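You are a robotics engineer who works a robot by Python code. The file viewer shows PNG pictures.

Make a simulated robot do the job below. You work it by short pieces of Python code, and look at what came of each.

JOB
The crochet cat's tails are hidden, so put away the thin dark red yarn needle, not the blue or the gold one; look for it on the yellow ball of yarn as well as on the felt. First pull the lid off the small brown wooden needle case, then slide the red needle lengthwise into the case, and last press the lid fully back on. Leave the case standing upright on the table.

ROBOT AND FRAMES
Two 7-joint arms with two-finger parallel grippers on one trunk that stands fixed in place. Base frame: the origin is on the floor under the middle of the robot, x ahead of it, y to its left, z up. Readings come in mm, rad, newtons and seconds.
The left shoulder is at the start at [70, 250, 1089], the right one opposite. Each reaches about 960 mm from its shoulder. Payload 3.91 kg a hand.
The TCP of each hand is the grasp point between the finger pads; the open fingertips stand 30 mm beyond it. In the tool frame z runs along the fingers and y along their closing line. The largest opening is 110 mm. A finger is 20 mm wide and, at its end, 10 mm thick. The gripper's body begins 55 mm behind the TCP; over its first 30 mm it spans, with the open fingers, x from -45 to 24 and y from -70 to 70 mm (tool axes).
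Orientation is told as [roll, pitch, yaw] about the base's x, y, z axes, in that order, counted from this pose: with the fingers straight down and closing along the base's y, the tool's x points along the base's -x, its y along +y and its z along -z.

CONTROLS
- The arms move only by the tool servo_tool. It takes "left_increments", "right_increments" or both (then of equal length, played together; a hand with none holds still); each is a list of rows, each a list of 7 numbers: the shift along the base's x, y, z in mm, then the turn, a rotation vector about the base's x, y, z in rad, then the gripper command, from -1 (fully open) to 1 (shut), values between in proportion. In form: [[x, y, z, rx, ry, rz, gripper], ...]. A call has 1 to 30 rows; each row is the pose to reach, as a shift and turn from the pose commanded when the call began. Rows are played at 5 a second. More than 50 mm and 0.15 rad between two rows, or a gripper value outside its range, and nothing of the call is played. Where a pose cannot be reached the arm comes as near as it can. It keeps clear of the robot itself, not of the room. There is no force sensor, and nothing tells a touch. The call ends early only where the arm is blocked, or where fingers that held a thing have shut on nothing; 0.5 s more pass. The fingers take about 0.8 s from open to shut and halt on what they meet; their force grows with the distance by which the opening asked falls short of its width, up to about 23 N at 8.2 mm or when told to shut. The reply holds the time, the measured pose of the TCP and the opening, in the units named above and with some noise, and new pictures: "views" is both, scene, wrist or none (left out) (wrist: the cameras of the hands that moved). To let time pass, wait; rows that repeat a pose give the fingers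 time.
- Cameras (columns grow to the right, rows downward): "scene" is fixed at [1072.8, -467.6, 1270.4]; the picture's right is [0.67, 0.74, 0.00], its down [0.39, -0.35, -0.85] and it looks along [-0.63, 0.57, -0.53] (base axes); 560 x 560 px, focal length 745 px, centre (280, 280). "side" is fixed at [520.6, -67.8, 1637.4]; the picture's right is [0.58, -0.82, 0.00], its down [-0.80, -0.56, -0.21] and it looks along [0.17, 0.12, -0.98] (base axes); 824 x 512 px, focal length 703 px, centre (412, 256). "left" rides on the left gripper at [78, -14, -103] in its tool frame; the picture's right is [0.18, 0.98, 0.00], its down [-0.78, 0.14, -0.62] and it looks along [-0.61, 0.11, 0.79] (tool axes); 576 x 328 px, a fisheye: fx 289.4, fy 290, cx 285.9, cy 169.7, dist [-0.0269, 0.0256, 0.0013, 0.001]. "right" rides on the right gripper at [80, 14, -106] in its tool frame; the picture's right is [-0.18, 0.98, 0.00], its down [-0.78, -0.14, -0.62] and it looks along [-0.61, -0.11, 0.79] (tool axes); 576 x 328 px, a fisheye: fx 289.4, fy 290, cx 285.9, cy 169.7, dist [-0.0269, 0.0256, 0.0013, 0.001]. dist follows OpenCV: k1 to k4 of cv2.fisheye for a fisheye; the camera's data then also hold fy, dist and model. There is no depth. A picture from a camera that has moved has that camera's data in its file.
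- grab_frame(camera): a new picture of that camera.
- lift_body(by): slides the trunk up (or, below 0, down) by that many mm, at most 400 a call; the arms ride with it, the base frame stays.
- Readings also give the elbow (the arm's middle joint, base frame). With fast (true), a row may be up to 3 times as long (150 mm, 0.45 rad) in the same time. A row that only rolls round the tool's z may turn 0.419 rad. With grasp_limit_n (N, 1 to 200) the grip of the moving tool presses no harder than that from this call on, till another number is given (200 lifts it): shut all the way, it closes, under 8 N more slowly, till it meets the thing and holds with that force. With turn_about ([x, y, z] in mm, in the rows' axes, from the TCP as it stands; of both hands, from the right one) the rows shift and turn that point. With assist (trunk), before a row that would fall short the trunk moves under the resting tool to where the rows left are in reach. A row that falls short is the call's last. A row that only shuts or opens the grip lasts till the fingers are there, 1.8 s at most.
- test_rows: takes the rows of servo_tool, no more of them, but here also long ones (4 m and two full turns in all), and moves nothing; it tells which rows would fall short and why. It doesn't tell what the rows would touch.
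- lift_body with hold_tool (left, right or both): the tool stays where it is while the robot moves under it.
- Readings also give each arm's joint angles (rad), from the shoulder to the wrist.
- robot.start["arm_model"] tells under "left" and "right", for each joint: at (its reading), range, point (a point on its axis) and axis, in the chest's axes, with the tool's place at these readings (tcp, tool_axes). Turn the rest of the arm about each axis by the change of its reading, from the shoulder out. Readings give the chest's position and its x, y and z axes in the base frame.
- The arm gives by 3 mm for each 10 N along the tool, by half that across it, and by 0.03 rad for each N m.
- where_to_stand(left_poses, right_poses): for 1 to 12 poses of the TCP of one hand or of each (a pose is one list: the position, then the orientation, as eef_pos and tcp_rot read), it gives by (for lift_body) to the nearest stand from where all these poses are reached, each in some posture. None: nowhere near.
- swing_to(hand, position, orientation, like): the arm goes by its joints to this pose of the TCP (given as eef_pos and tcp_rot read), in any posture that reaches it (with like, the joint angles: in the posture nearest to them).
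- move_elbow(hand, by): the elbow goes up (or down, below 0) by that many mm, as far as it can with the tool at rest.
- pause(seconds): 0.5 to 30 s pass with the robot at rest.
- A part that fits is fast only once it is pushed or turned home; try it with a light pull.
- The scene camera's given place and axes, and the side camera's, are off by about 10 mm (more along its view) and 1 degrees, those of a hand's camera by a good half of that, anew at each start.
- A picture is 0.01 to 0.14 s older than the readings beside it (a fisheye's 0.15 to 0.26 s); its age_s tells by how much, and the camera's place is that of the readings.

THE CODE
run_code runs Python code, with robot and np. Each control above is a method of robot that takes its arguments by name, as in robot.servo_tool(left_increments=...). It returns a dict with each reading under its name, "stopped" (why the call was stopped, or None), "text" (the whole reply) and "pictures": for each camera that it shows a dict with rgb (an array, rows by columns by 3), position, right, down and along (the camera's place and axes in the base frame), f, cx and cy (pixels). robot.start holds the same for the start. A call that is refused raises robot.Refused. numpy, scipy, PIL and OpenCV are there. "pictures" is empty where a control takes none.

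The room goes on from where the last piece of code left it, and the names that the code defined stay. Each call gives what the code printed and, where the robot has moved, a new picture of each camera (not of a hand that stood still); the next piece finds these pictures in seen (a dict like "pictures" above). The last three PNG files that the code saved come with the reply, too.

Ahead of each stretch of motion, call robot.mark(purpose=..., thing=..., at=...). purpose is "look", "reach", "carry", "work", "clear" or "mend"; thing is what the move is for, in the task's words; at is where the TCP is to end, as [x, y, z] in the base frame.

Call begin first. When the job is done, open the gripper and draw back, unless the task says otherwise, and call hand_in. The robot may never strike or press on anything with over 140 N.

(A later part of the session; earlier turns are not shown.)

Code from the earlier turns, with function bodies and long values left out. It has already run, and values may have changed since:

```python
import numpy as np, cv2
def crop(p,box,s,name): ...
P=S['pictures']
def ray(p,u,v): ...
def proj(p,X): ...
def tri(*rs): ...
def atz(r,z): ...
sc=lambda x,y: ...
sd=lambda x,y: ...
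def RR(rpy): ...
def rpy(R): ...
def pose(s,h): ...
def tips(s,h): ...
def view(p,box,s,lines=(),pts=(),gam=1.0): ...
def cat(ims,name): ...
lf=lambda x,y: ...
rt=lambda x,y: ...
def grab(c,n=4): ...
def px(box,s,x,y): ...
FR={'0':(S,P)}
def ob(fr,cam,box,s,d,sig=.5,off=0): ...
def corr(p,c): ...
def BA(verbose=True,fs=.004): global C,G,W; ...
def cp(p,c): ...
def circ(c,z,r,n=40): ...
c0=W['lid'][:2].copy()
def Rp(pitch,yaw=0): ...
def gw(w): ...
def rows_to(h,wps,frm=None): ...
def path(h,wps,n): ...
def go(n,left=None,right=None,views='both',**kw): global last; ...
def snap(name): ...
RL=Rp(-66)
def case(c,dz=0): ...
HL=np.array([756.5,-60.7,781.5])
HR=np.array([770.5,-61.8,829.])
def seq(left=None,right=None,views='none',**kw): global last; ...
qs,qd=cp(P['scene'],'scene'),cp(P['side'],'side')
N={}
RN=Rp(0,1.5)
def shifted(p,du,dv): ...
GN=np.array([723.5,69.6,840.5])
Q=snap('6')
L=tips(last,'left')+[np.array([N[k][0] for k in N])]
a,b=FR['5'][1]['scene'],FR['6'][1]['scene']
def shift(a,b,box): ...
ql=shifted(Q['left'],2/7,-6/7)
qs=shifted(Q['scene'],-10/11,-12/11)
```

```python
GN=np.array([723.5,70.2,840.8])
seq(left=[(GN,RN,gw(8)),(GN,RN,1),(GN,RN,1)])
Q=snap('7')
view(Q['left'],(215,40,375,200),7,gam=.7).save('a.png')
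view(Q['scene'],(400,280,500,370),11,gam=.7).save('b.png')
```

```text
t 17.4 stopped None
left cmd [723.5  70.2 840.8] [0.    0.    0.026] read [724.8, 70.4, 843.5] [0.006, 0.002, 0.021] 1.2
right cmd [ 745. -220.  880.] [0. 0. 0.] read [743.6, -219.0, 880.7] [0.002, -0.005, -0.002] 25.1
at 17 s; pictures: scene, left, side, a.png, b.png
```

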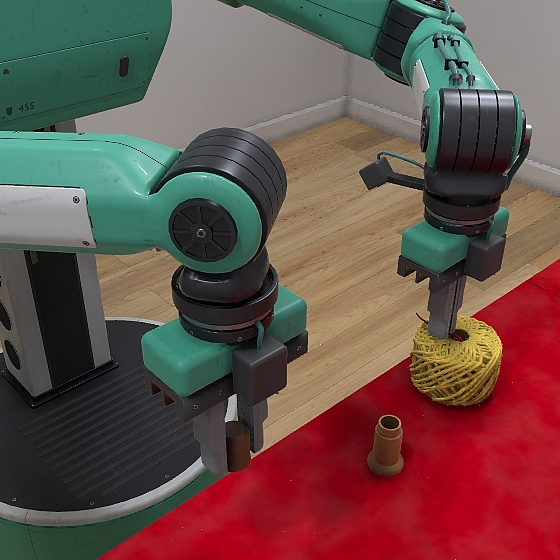

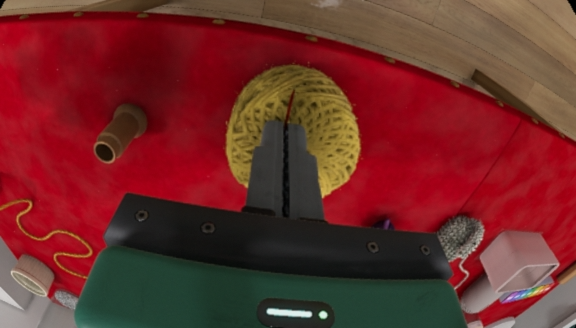

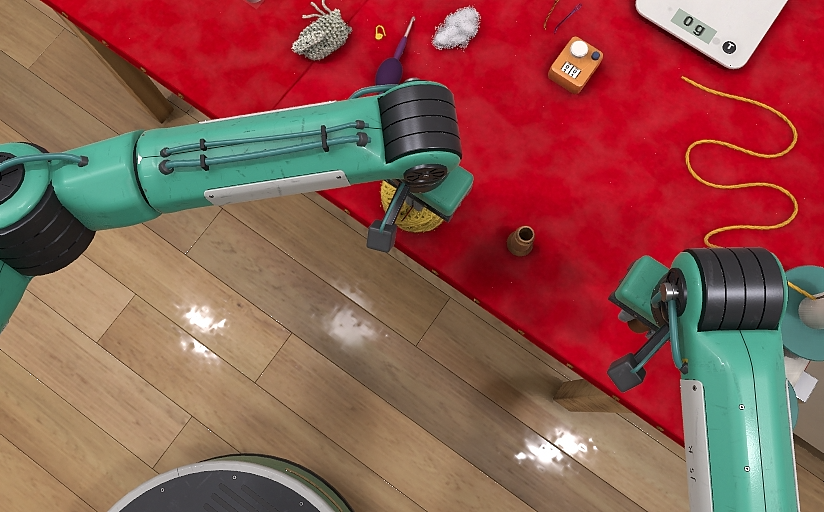

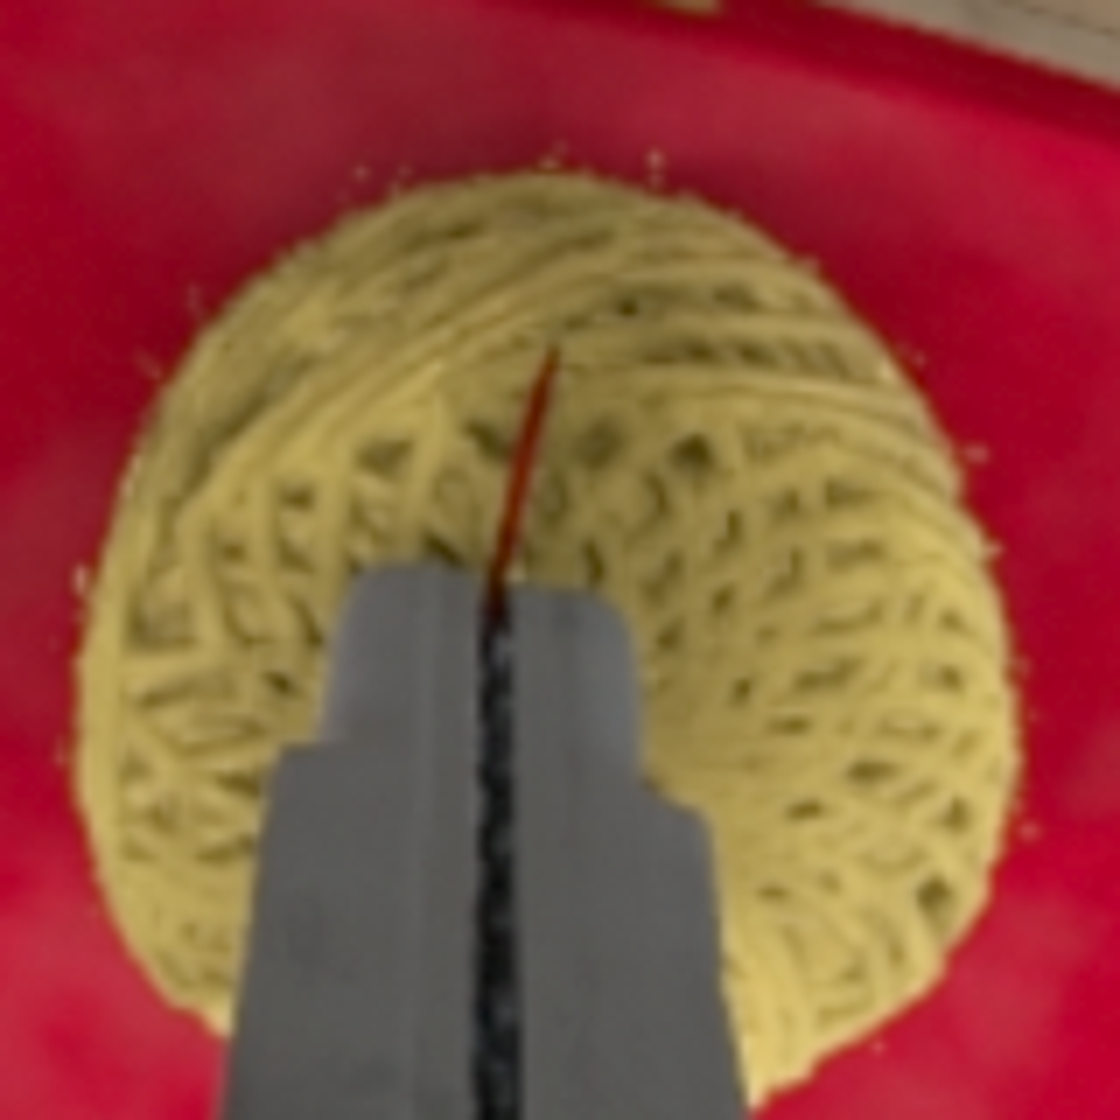

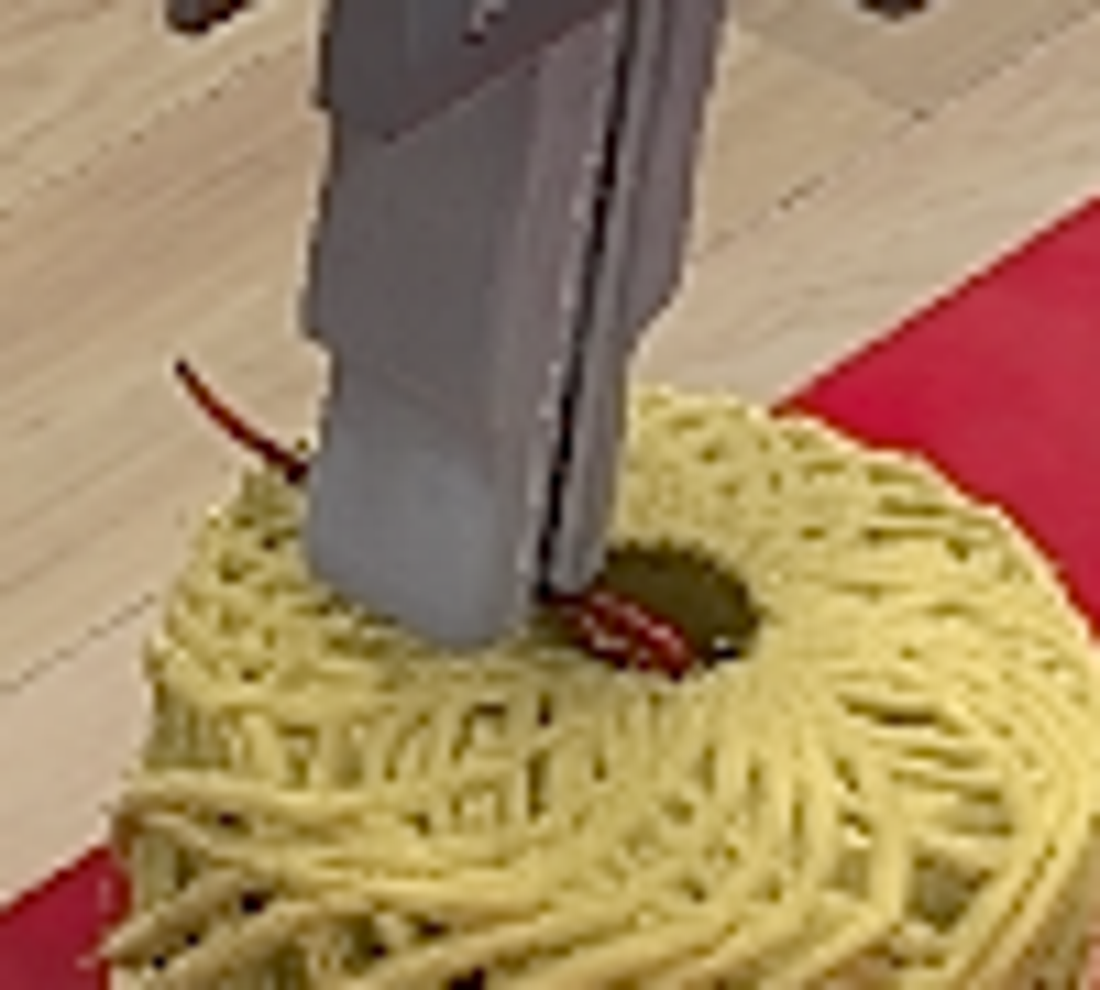

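```python
robot.mark(purpose='carry',thing='red needle',at=[740,-60,845])
seq(left=[(GN+[0,0,z],RN,1) for z in(3,8,15,20)])
Q=snap('8')
view(Q['left'],(215,40,375,200),7,gam=.7).save('a.png')
view(Q['scene'],(400,270,500,360),11,gam=.7).save('b.png')
view(Q['right'],(516,0,576,100),9,gam=.7).save('c.png')
```

```text
t 19.0 stopped None
left cmd [723.5  70.2 860.8] [0.    0.    0.026] read [724.6, 70.3, 862.4] [0.006, 0.002, 0.021] 1.2
right cmd [ 745. -220.  880.] [0. 0. 0.] read [743.6, -219.0, 880.6] [0.002, -0.005, -0.002] 25.1
at 19 s; pictures: scene, left, side, a.png, b.png, c.png
```

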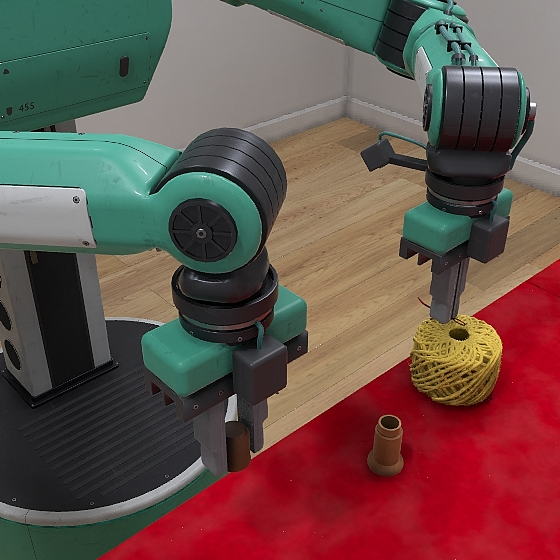

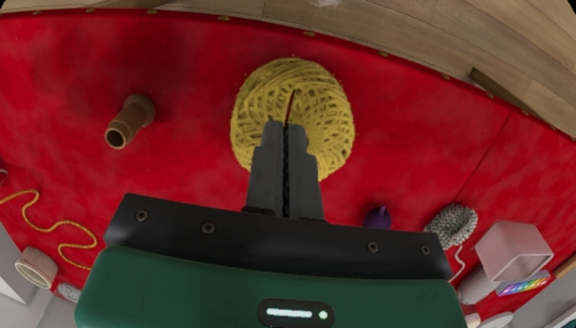

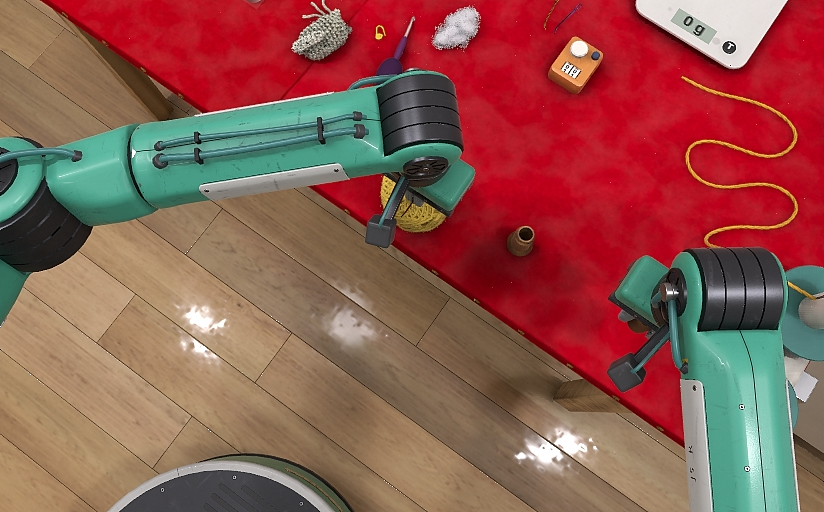

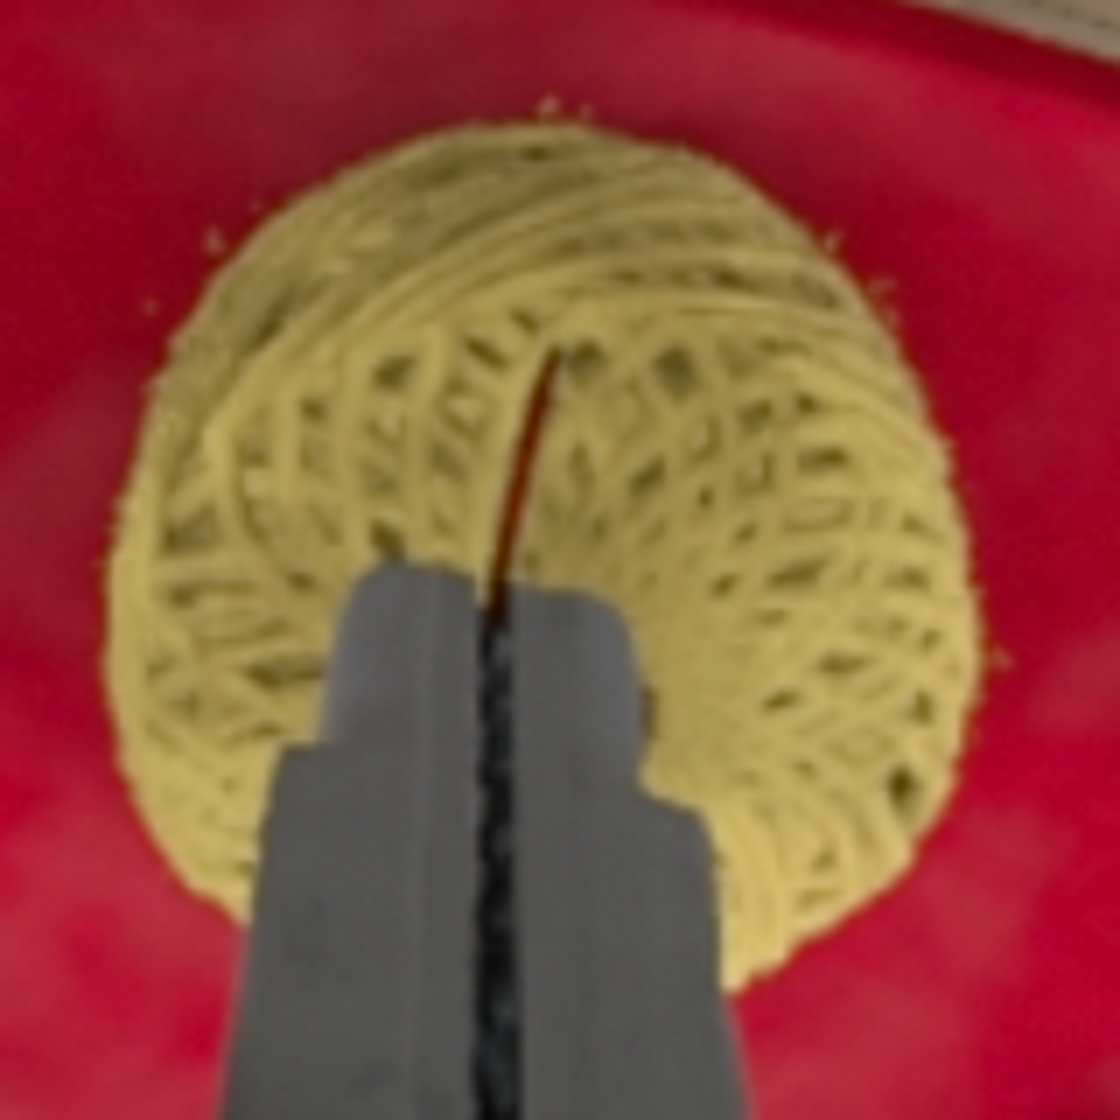

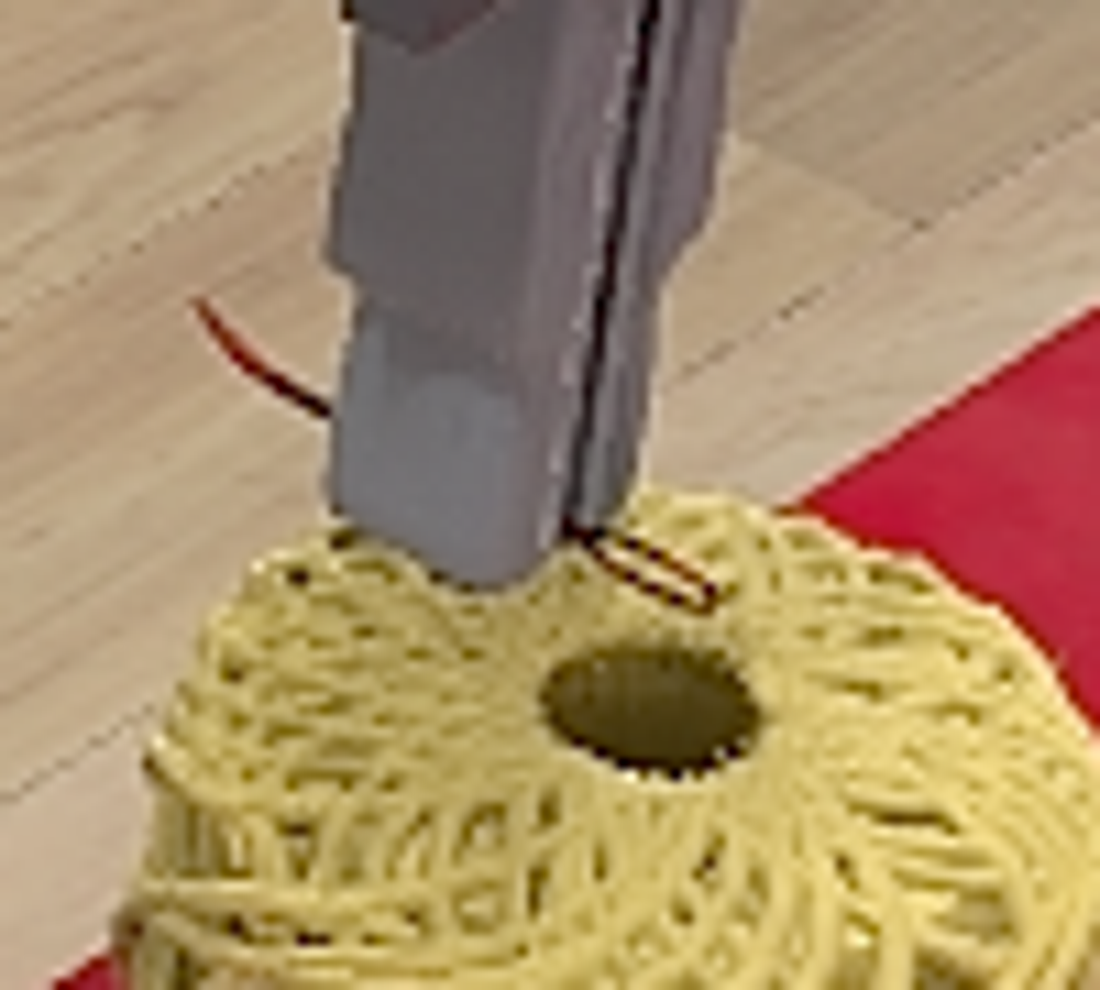

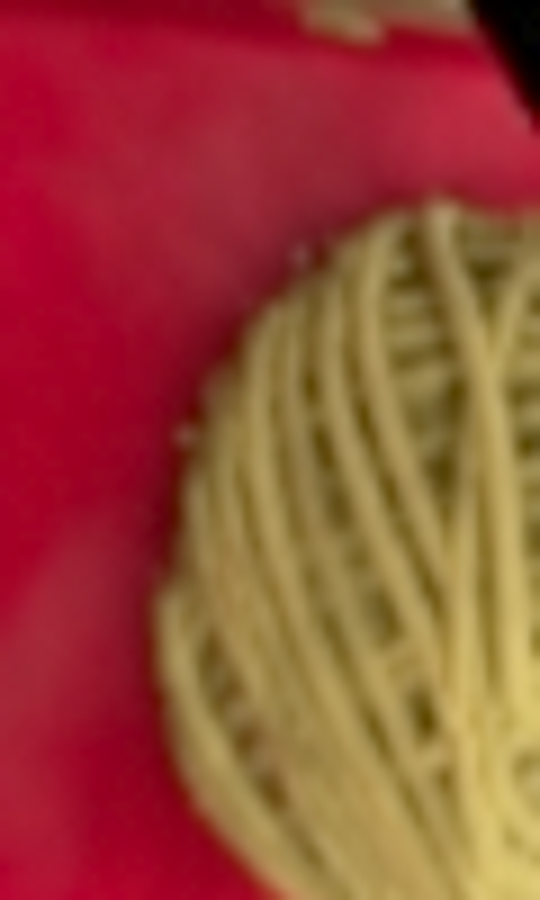

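```python
ql=shifted(Q['left'],2/7,-6/7);qs=shifted(Q['scene'],-10/11,-12/11)
t,R=pose(last,'left')
X,e=tri(ray(ql,*px((215,40),7,557,347)),ray(qs,*px((400,270),11,195,298)));print(R.T@(X-t),e)
RI=Rp(-90)
robot.mark(purpose='carry',thing='red needle',at=[741,-60.7,843])
go(15,left=[((728,20,872),Rp(-35,1),1),((738,-45,860),Rp(-75),1),((741,-60.7,843),RI,1)],views='none')
Q=snap('9')
L=[circ(c0,801,8),circ(c0,801,10)]
view(Q['left'],(235,20,355,150),8,L,gam=.6).save('a.png')
cat([view(Q['scene'],(355,350,425,450),10,L,gam=.6),view(Q['side'],(495,210,555,275),12,L,gam=.6)],'b.png')
view(Q['right'],(440,60,550,160),9,L,gam=.6).save('c.png')
```

```text
[33.76547824 -0.43443106 24.06540565] [0.1, 0.1]
t 22.9 stopped None
code18:7: UserWarning: Gimbal lock detected. Setting third angle to zero since it is not possible to uniquely determine all angles.
  go(15,left=[((728,20,872),Rp(-35,1),1),((738,-45,860),Rp(-75),1),((741,-60.7,843),RI,1)],views='none')
left cmd [741.  -60.7 843. ] [ 0.    -1.571  0.   ] read [742.4, -60.3, 844.9] [0.593, -1.568, -0.592] 1.2
right cmd [ 745. -220.  880.] [0. 0. 0.] read [743.6, -219.4, 880.5] [0.004, -0.005, -0.002] 25.1
at 23 s; pictures: scene, left, side, a.png, b.png, c.png
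```

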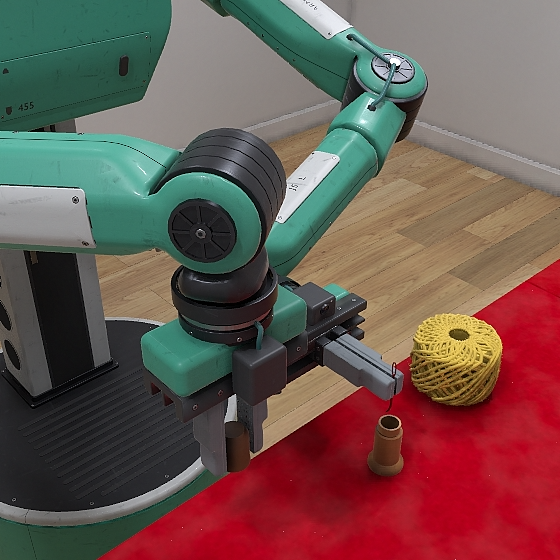

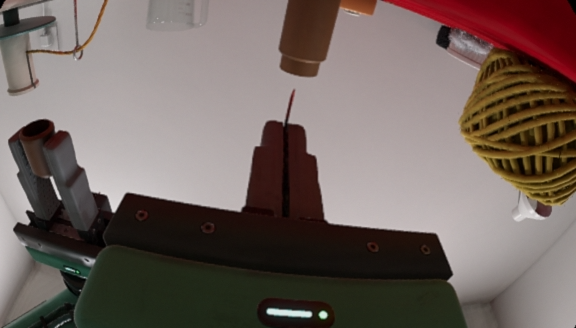

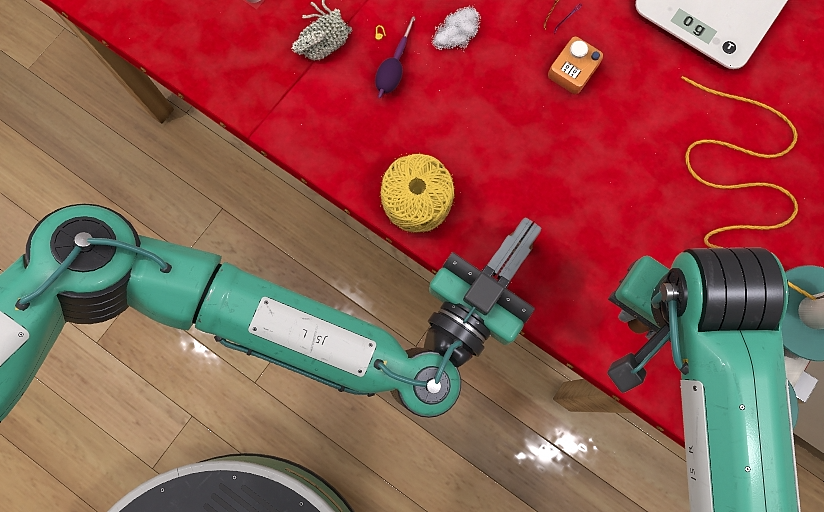

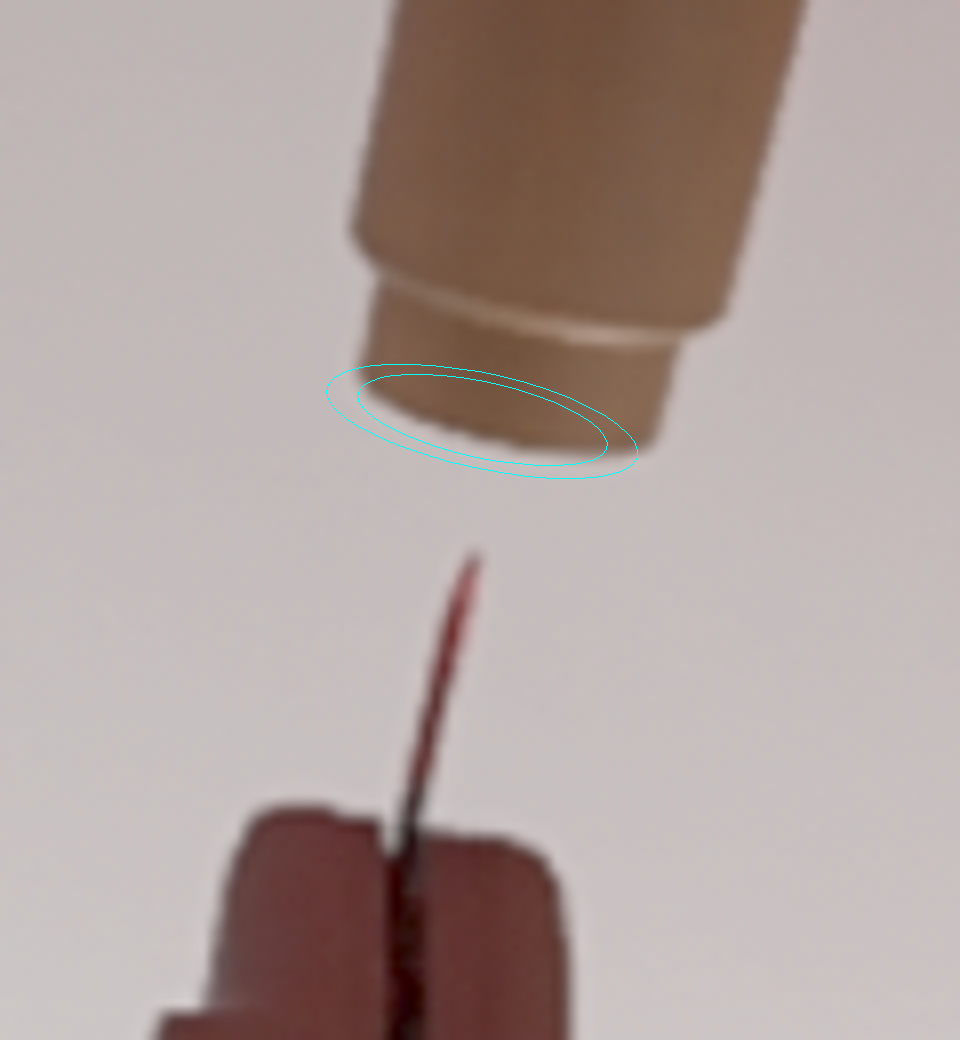

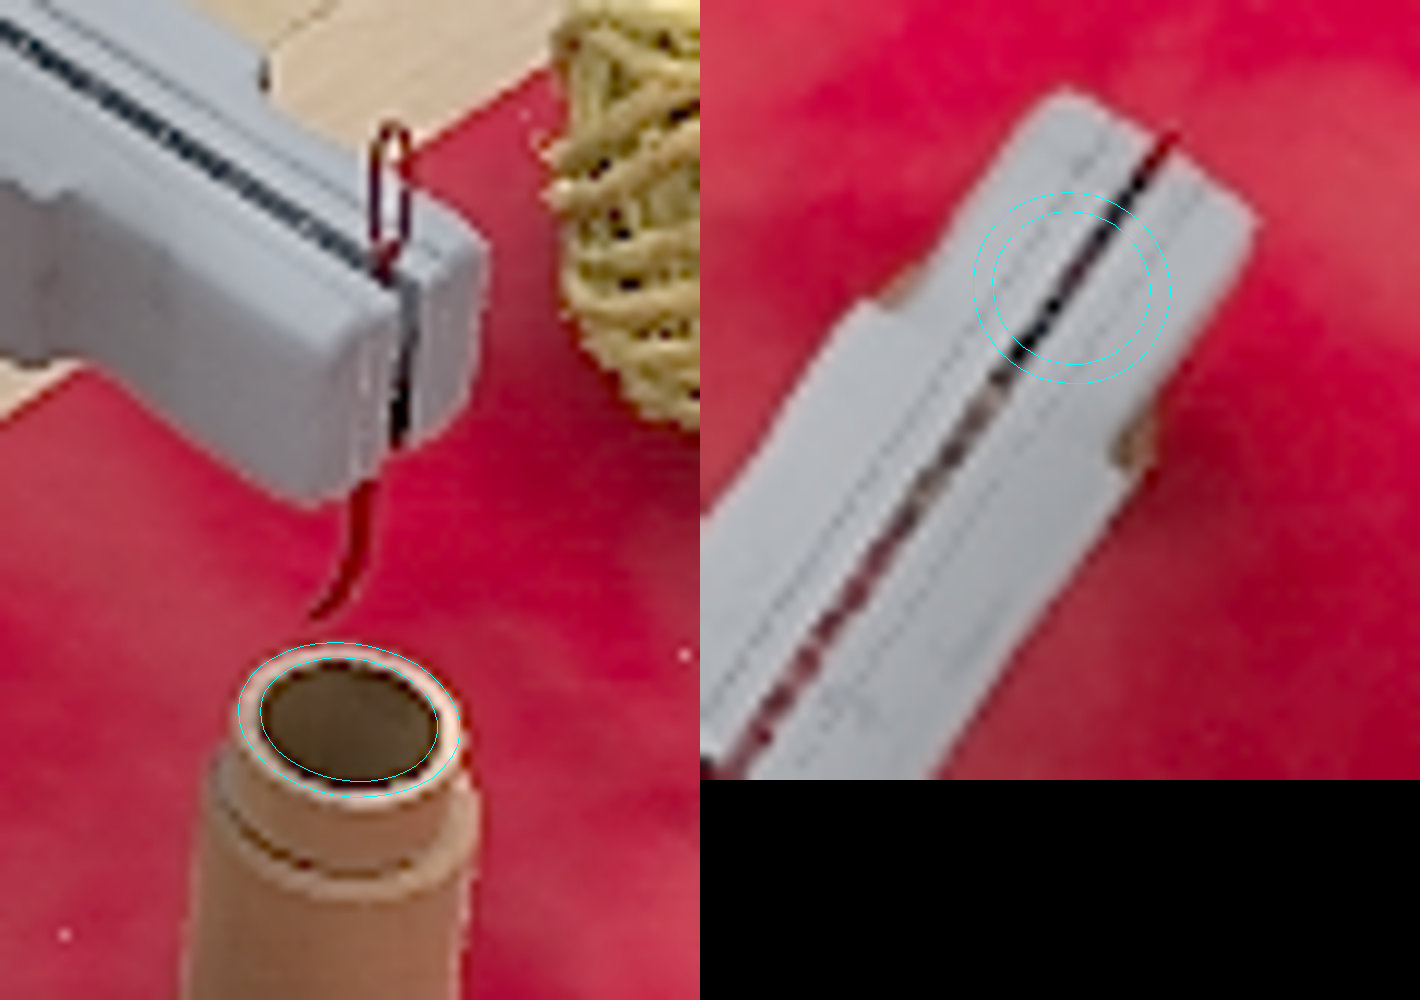

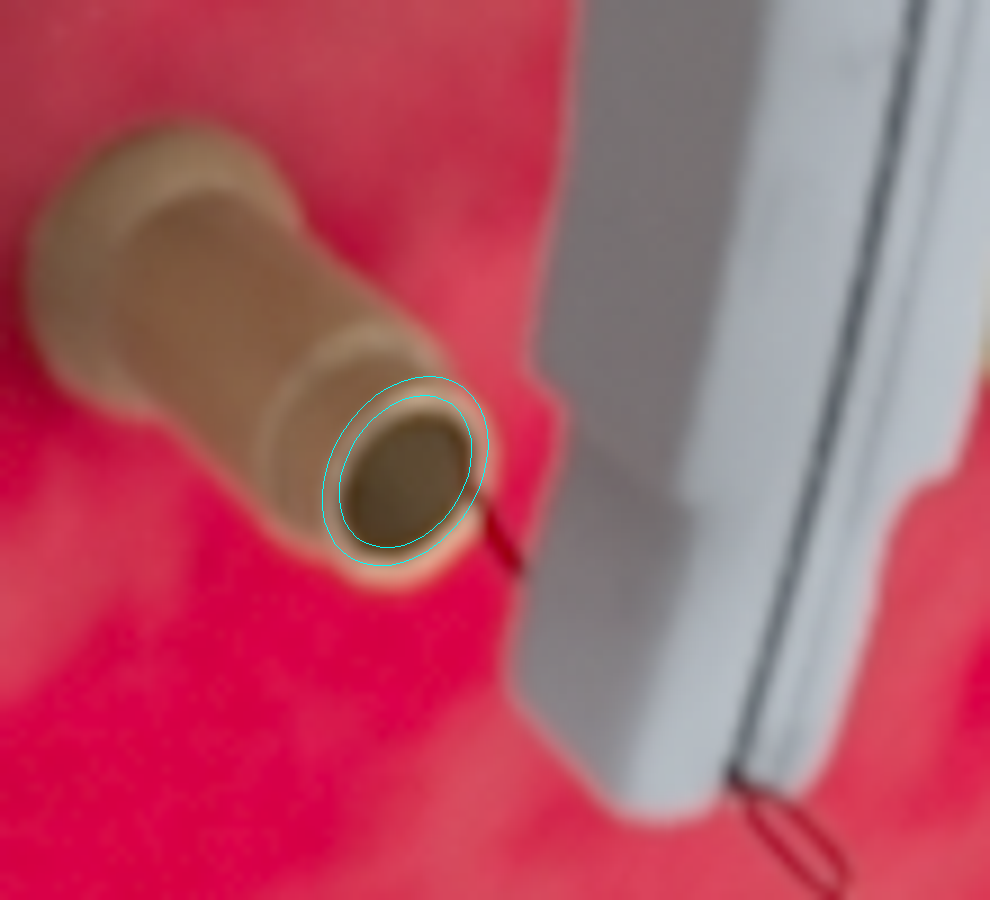

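```python
import warnings;warnings.filterwarnings('ignore')
ql=shifted(Q['left'],25/8,-19/8);qs=shifted(Q['scene'],.2,.4);qr=shifted(Q['right'],3/9,15/9)
print('tip',tri(ray(ql,*px((235,20),8,476,550)),ray(qs,*px((355,350),10,310,618)),ray(qr,*px((440,60),9,468,485))))
print('eye0',tri(ray(qs,*px((355,350),10,384,262)),ray(qr,*px((440,60),9,742,782))),'eye1',tri(ray(qs,*px((355,350),10,394,122)),ray(qr,*px((440,60),9,842,895))))
print(c0)
```

```text
tip (array([763.4, -61. , 810. ]), [0.4, 0.4, 0.2])
eye0 (array([766.7, -60.4, 853.6]), [0.2, 0.2]) eye1 (array([766.5, -61. , 868.9]), [0.7, 0.7])
[768.68924597 -60.69174237]
at 23 s; pictures: none, as the robot has not moved
```

```python
IN=np.array([744.4,-60.3,814.5])
robot.mark(purpose='work',thing='red needle (slide into the case)',at=IN.tolist())
seq(left=[((743.5,-60.4,840),RI,1)]+[(IN+[0,0,z],RI,1) for z in(21,15,9,4,1,0)])
Q=snap('10')
view(Q['left'],(235,40,355,170),8,gam=.6).save('a.png')
cat([view(Q['scene'],(355,370,425,470),10,gam=.6),view(Q['right'],(440,60,540,160),8,gam=.6)],'b.png')
```

```text
t 24.6 stopped None
left cmd [744.4 -60.3 814.5] [ 0.    -1.571  0.   ] read [745.5, -59.5, 815.7] [0.631, -1.567, -0.628] 1.2
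right cmd [ 745. -220.  880.] [0. 0. 0.] read [743.6, -219.4, 880.5] [0.004, -0.004, -0.002] 25.1
at 25 s; pictures: scene, left, side, a.png, b.png
```

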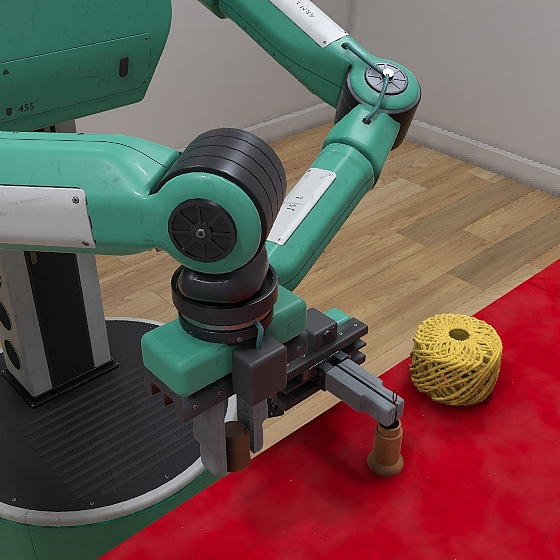

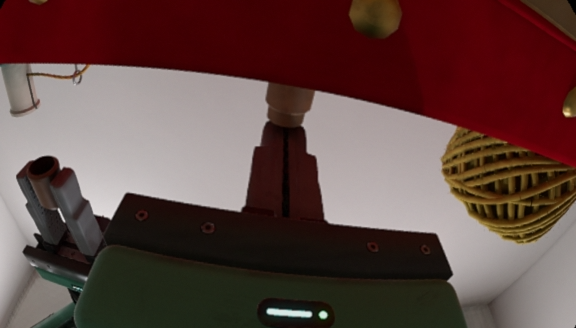

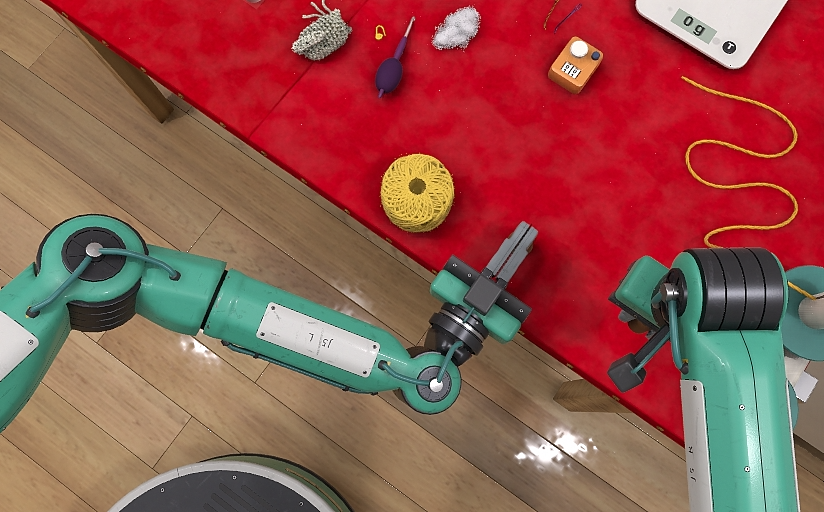

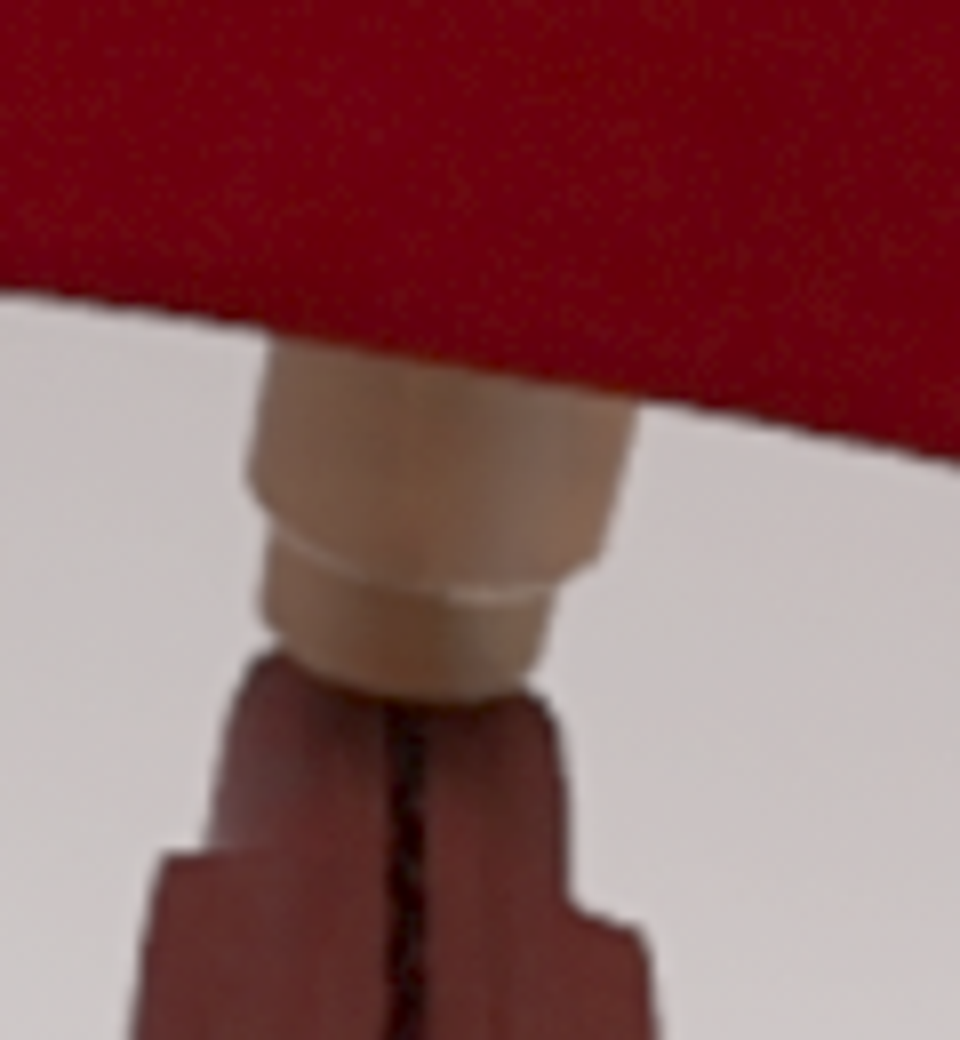

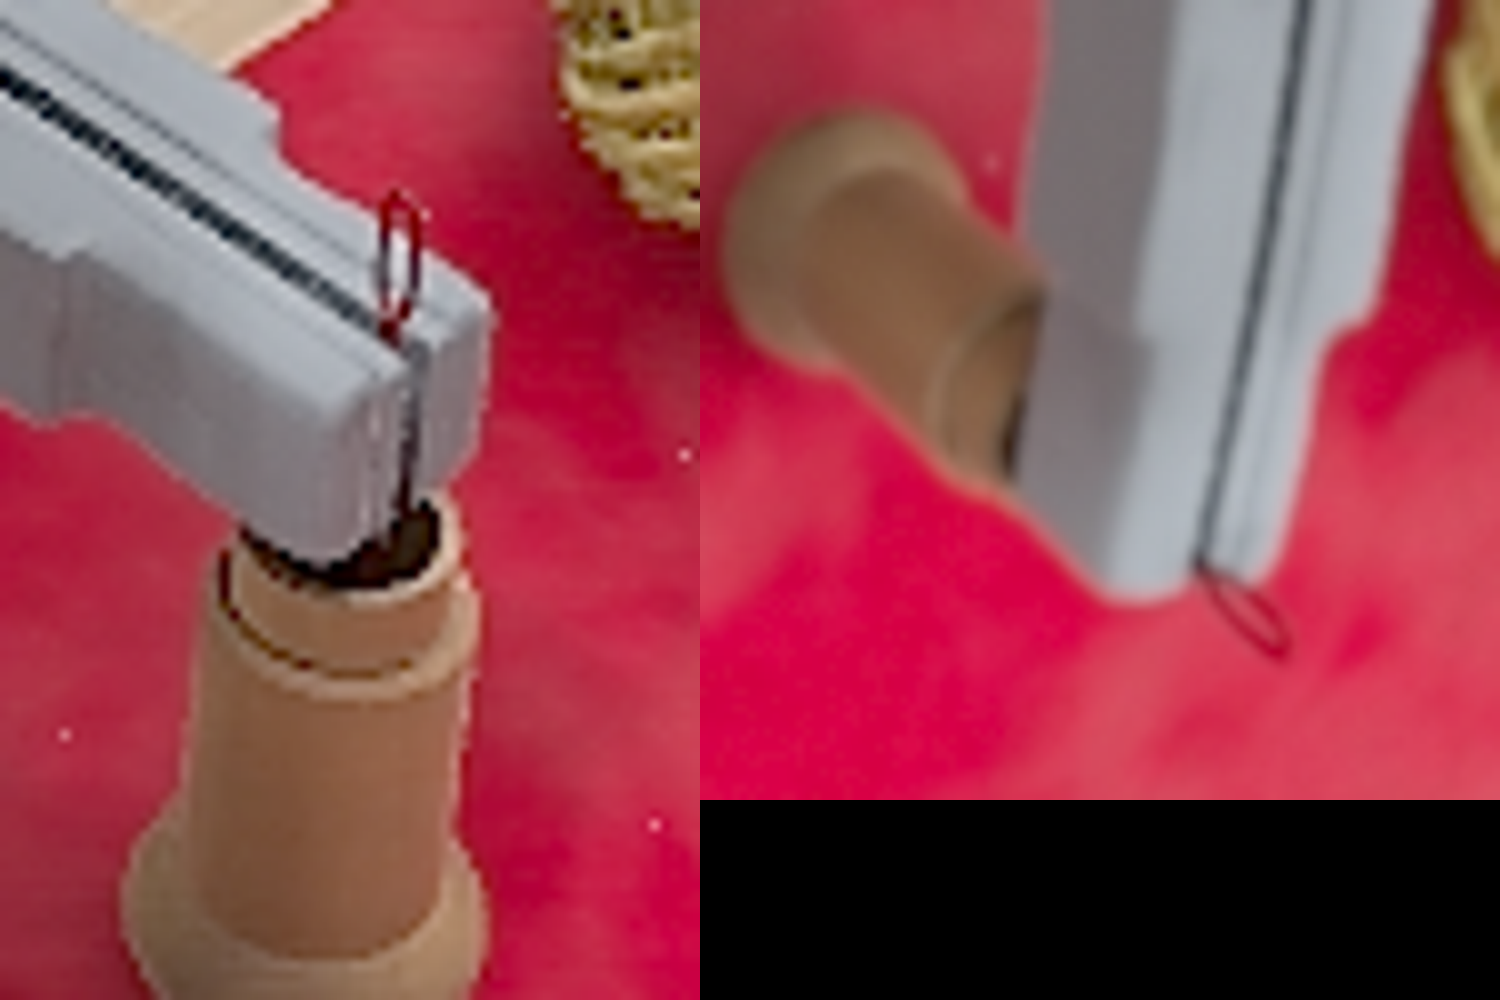

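```python
robot.mark(purpose='clear',thing='red needle',at=IN.tolist())
seq(left=[(IN,RI,gw(13)),(IN,RI,gw(44))])
Q=snap('11')
view(Q['left'],(225,40,365,170),8,gam=.6).save('a.png')
cat([view(Q['scene'],(355,380,425,480),10,gam=.6),view(Q['right'],(440,60,540,160),8,gam=.6)],'b.png')
view(Q['side'],(495,210,555,275),14,gam=.6).save('c.png')
```

```text
t 25.8 stopped None
left cmd [744.4 -60.3 814.5] [ 0.    -1.571  0.   ] read [744.9, -58.9, 816.6] [0.584, -1.563, -0.582] 44.0
right cmd [ 745. -220.  880.] [0. 0. 0.] read [743.6, -219.3, 880.5] [0.004, -0.005, -0.002] 25.1
at 26 s; pictures: scene, left, side, a.png, b.png, c.png
```

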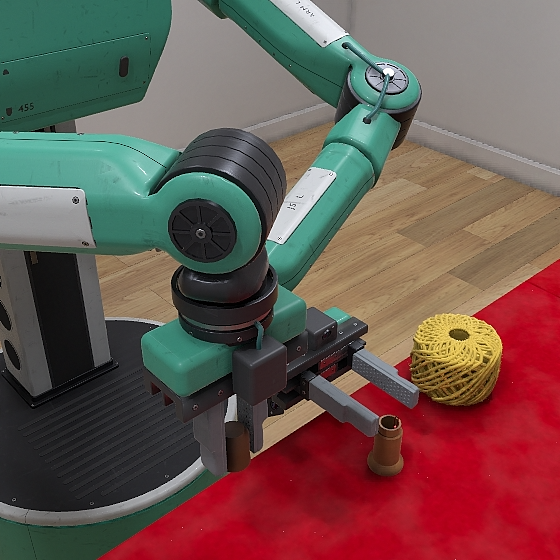

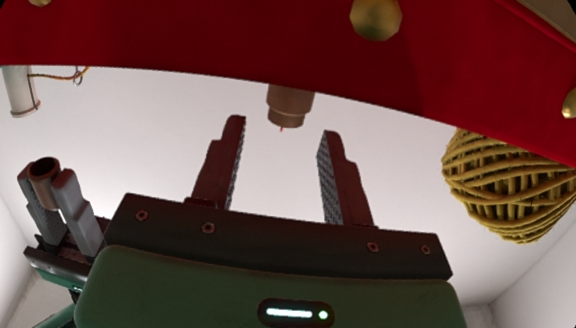

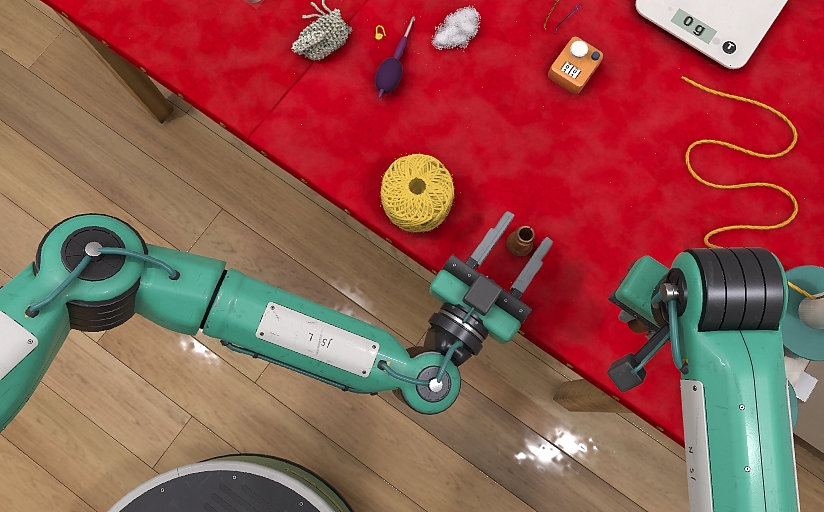

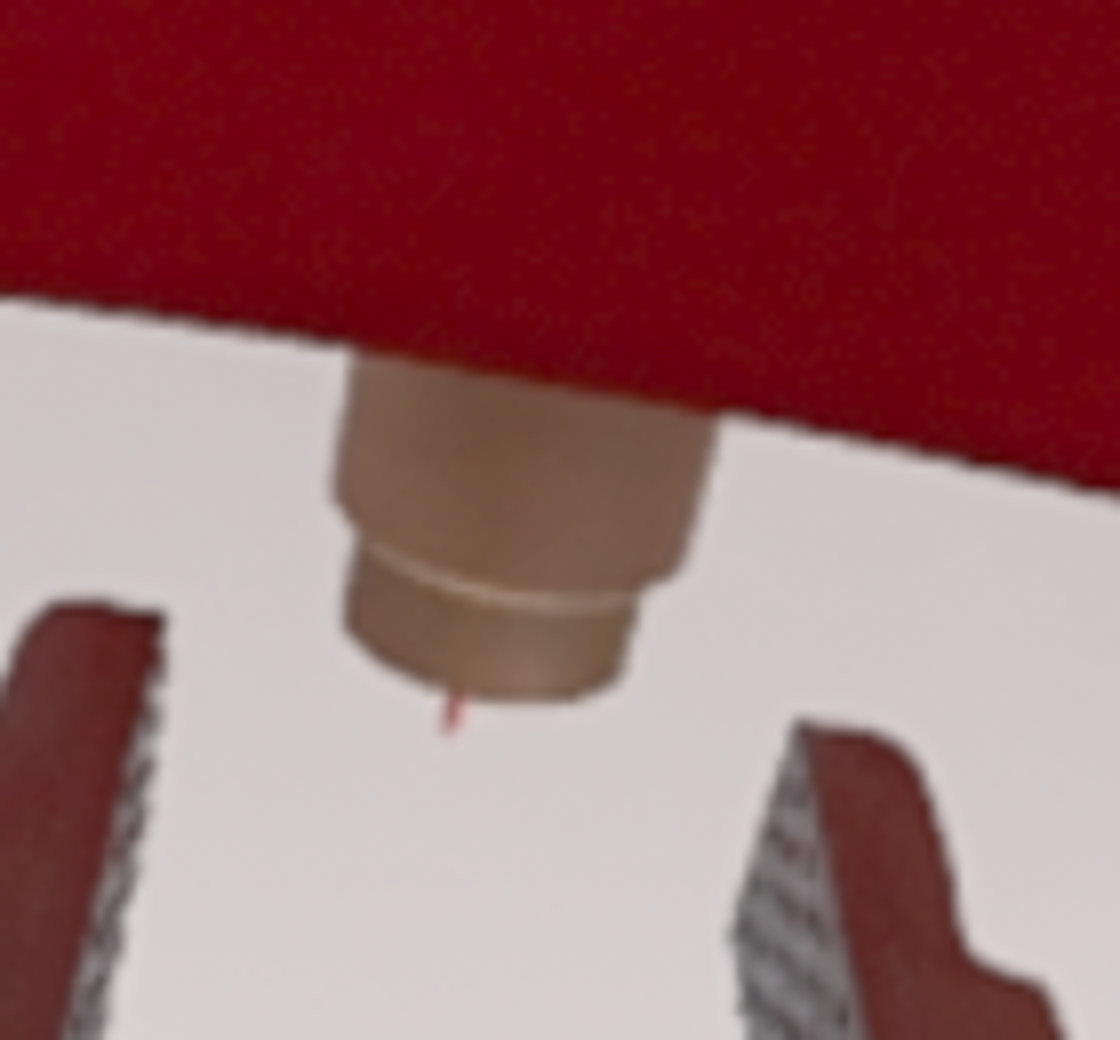

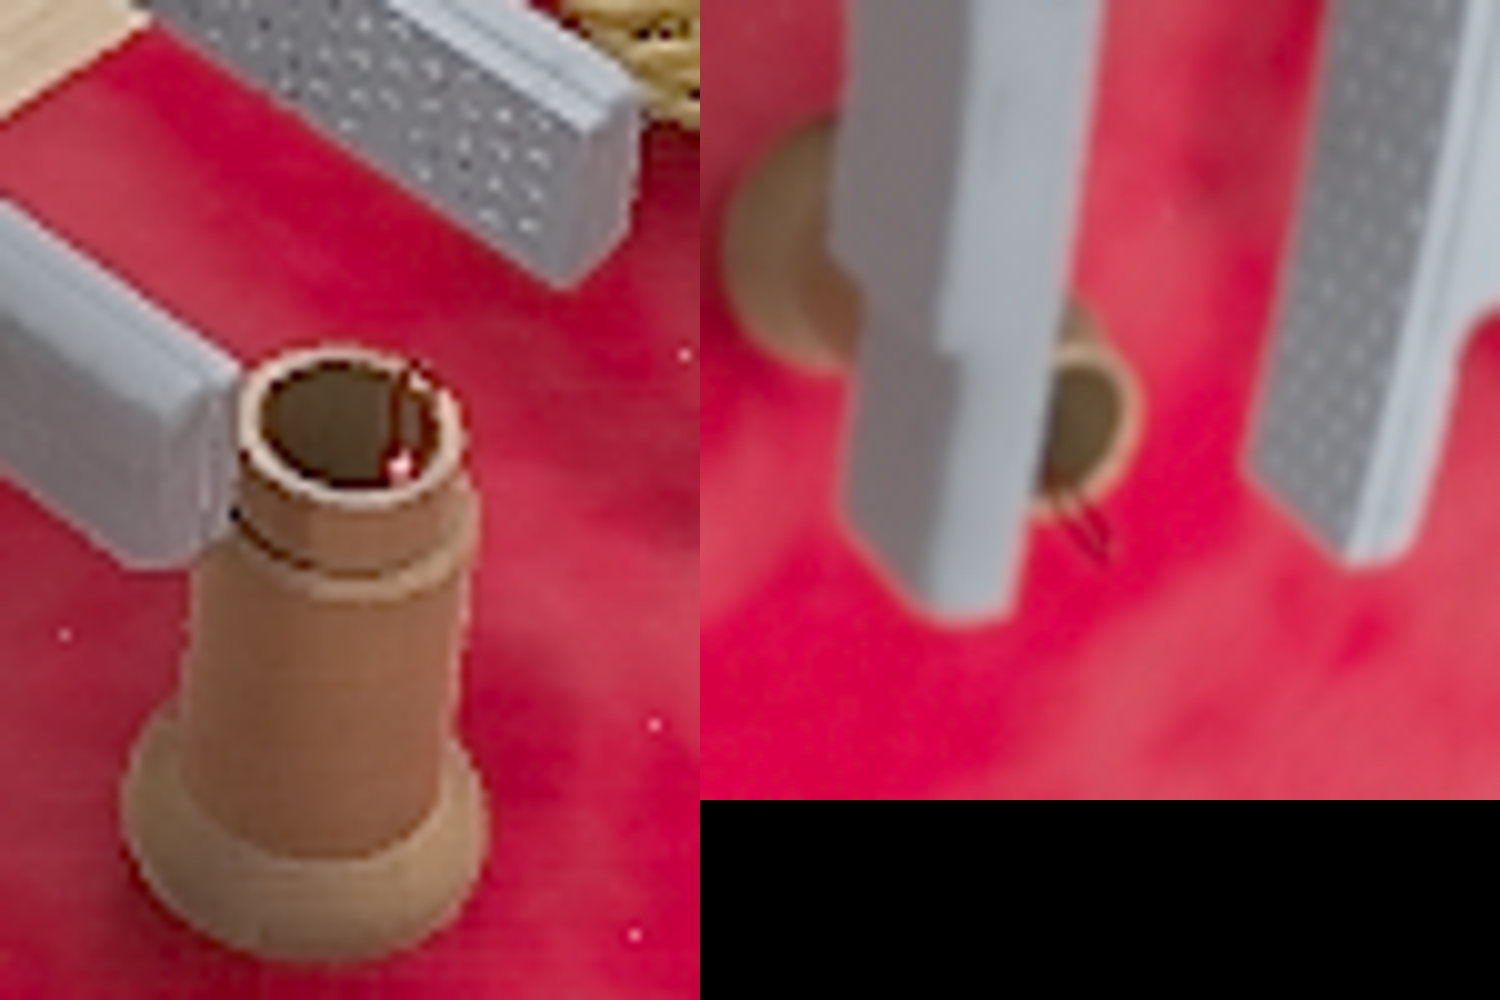

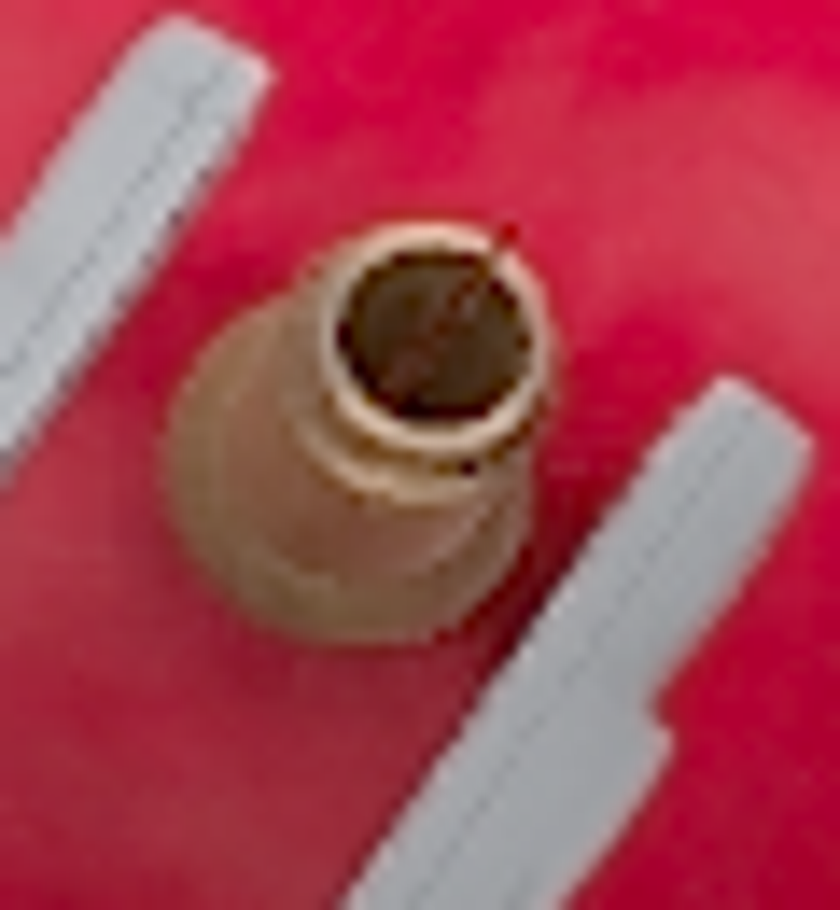

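```python
qs=shifted(Q['scene'],.2,.4);qr=shifted(Q['right'],3/9,15/9)
print('eye top',tri(ray(qs,*px((355,380),10,416,362)),ray(qr,*px((440,60),8,1108-700,562))))
robot.mark(purpose='carry',thing='lid of the needle case',at=(HR+[2,0,26]).tolist())
go(10,left=[((756.5,-61.0,781.5),RL,gw(36))],right=[((765,-100,876),Rp(0),1),(HR+[2,0,26],Rp(0),1)],views='none')
Q=snap('12')
L=tips(last,'left')+case(c0)[3:]+[circ(c0,801,10)]
view(Q['right'],(215,60,385,230),7,L,gam=.6).save('a.png')
view(Q['left'],(200,70,380,230),7,L,gam=.5).save('b.png')
view(Q['scene'],(335,345,435,485),8,gam=.6).save('c.png')
```

```text
eye top (array([776.2, -62.1, 814.5]), [0.0, 0.0])
t 28.8 stopped None
left cmd [756.5 -61.  781.5] [ 0.    -1.152  0.   ] read [755.7, -59.7, 782.2] [0.009, -1.154, -0.003] 35.2
right cmd [772.5 -61.8 855. ] [0. 0. 0.] read [771.4, -61.9, 855.9] [0.002, -0.004, -0.002] 25.1
at 29 s; pictures: scene, right, left, side, a.png, b.png, c.png
```

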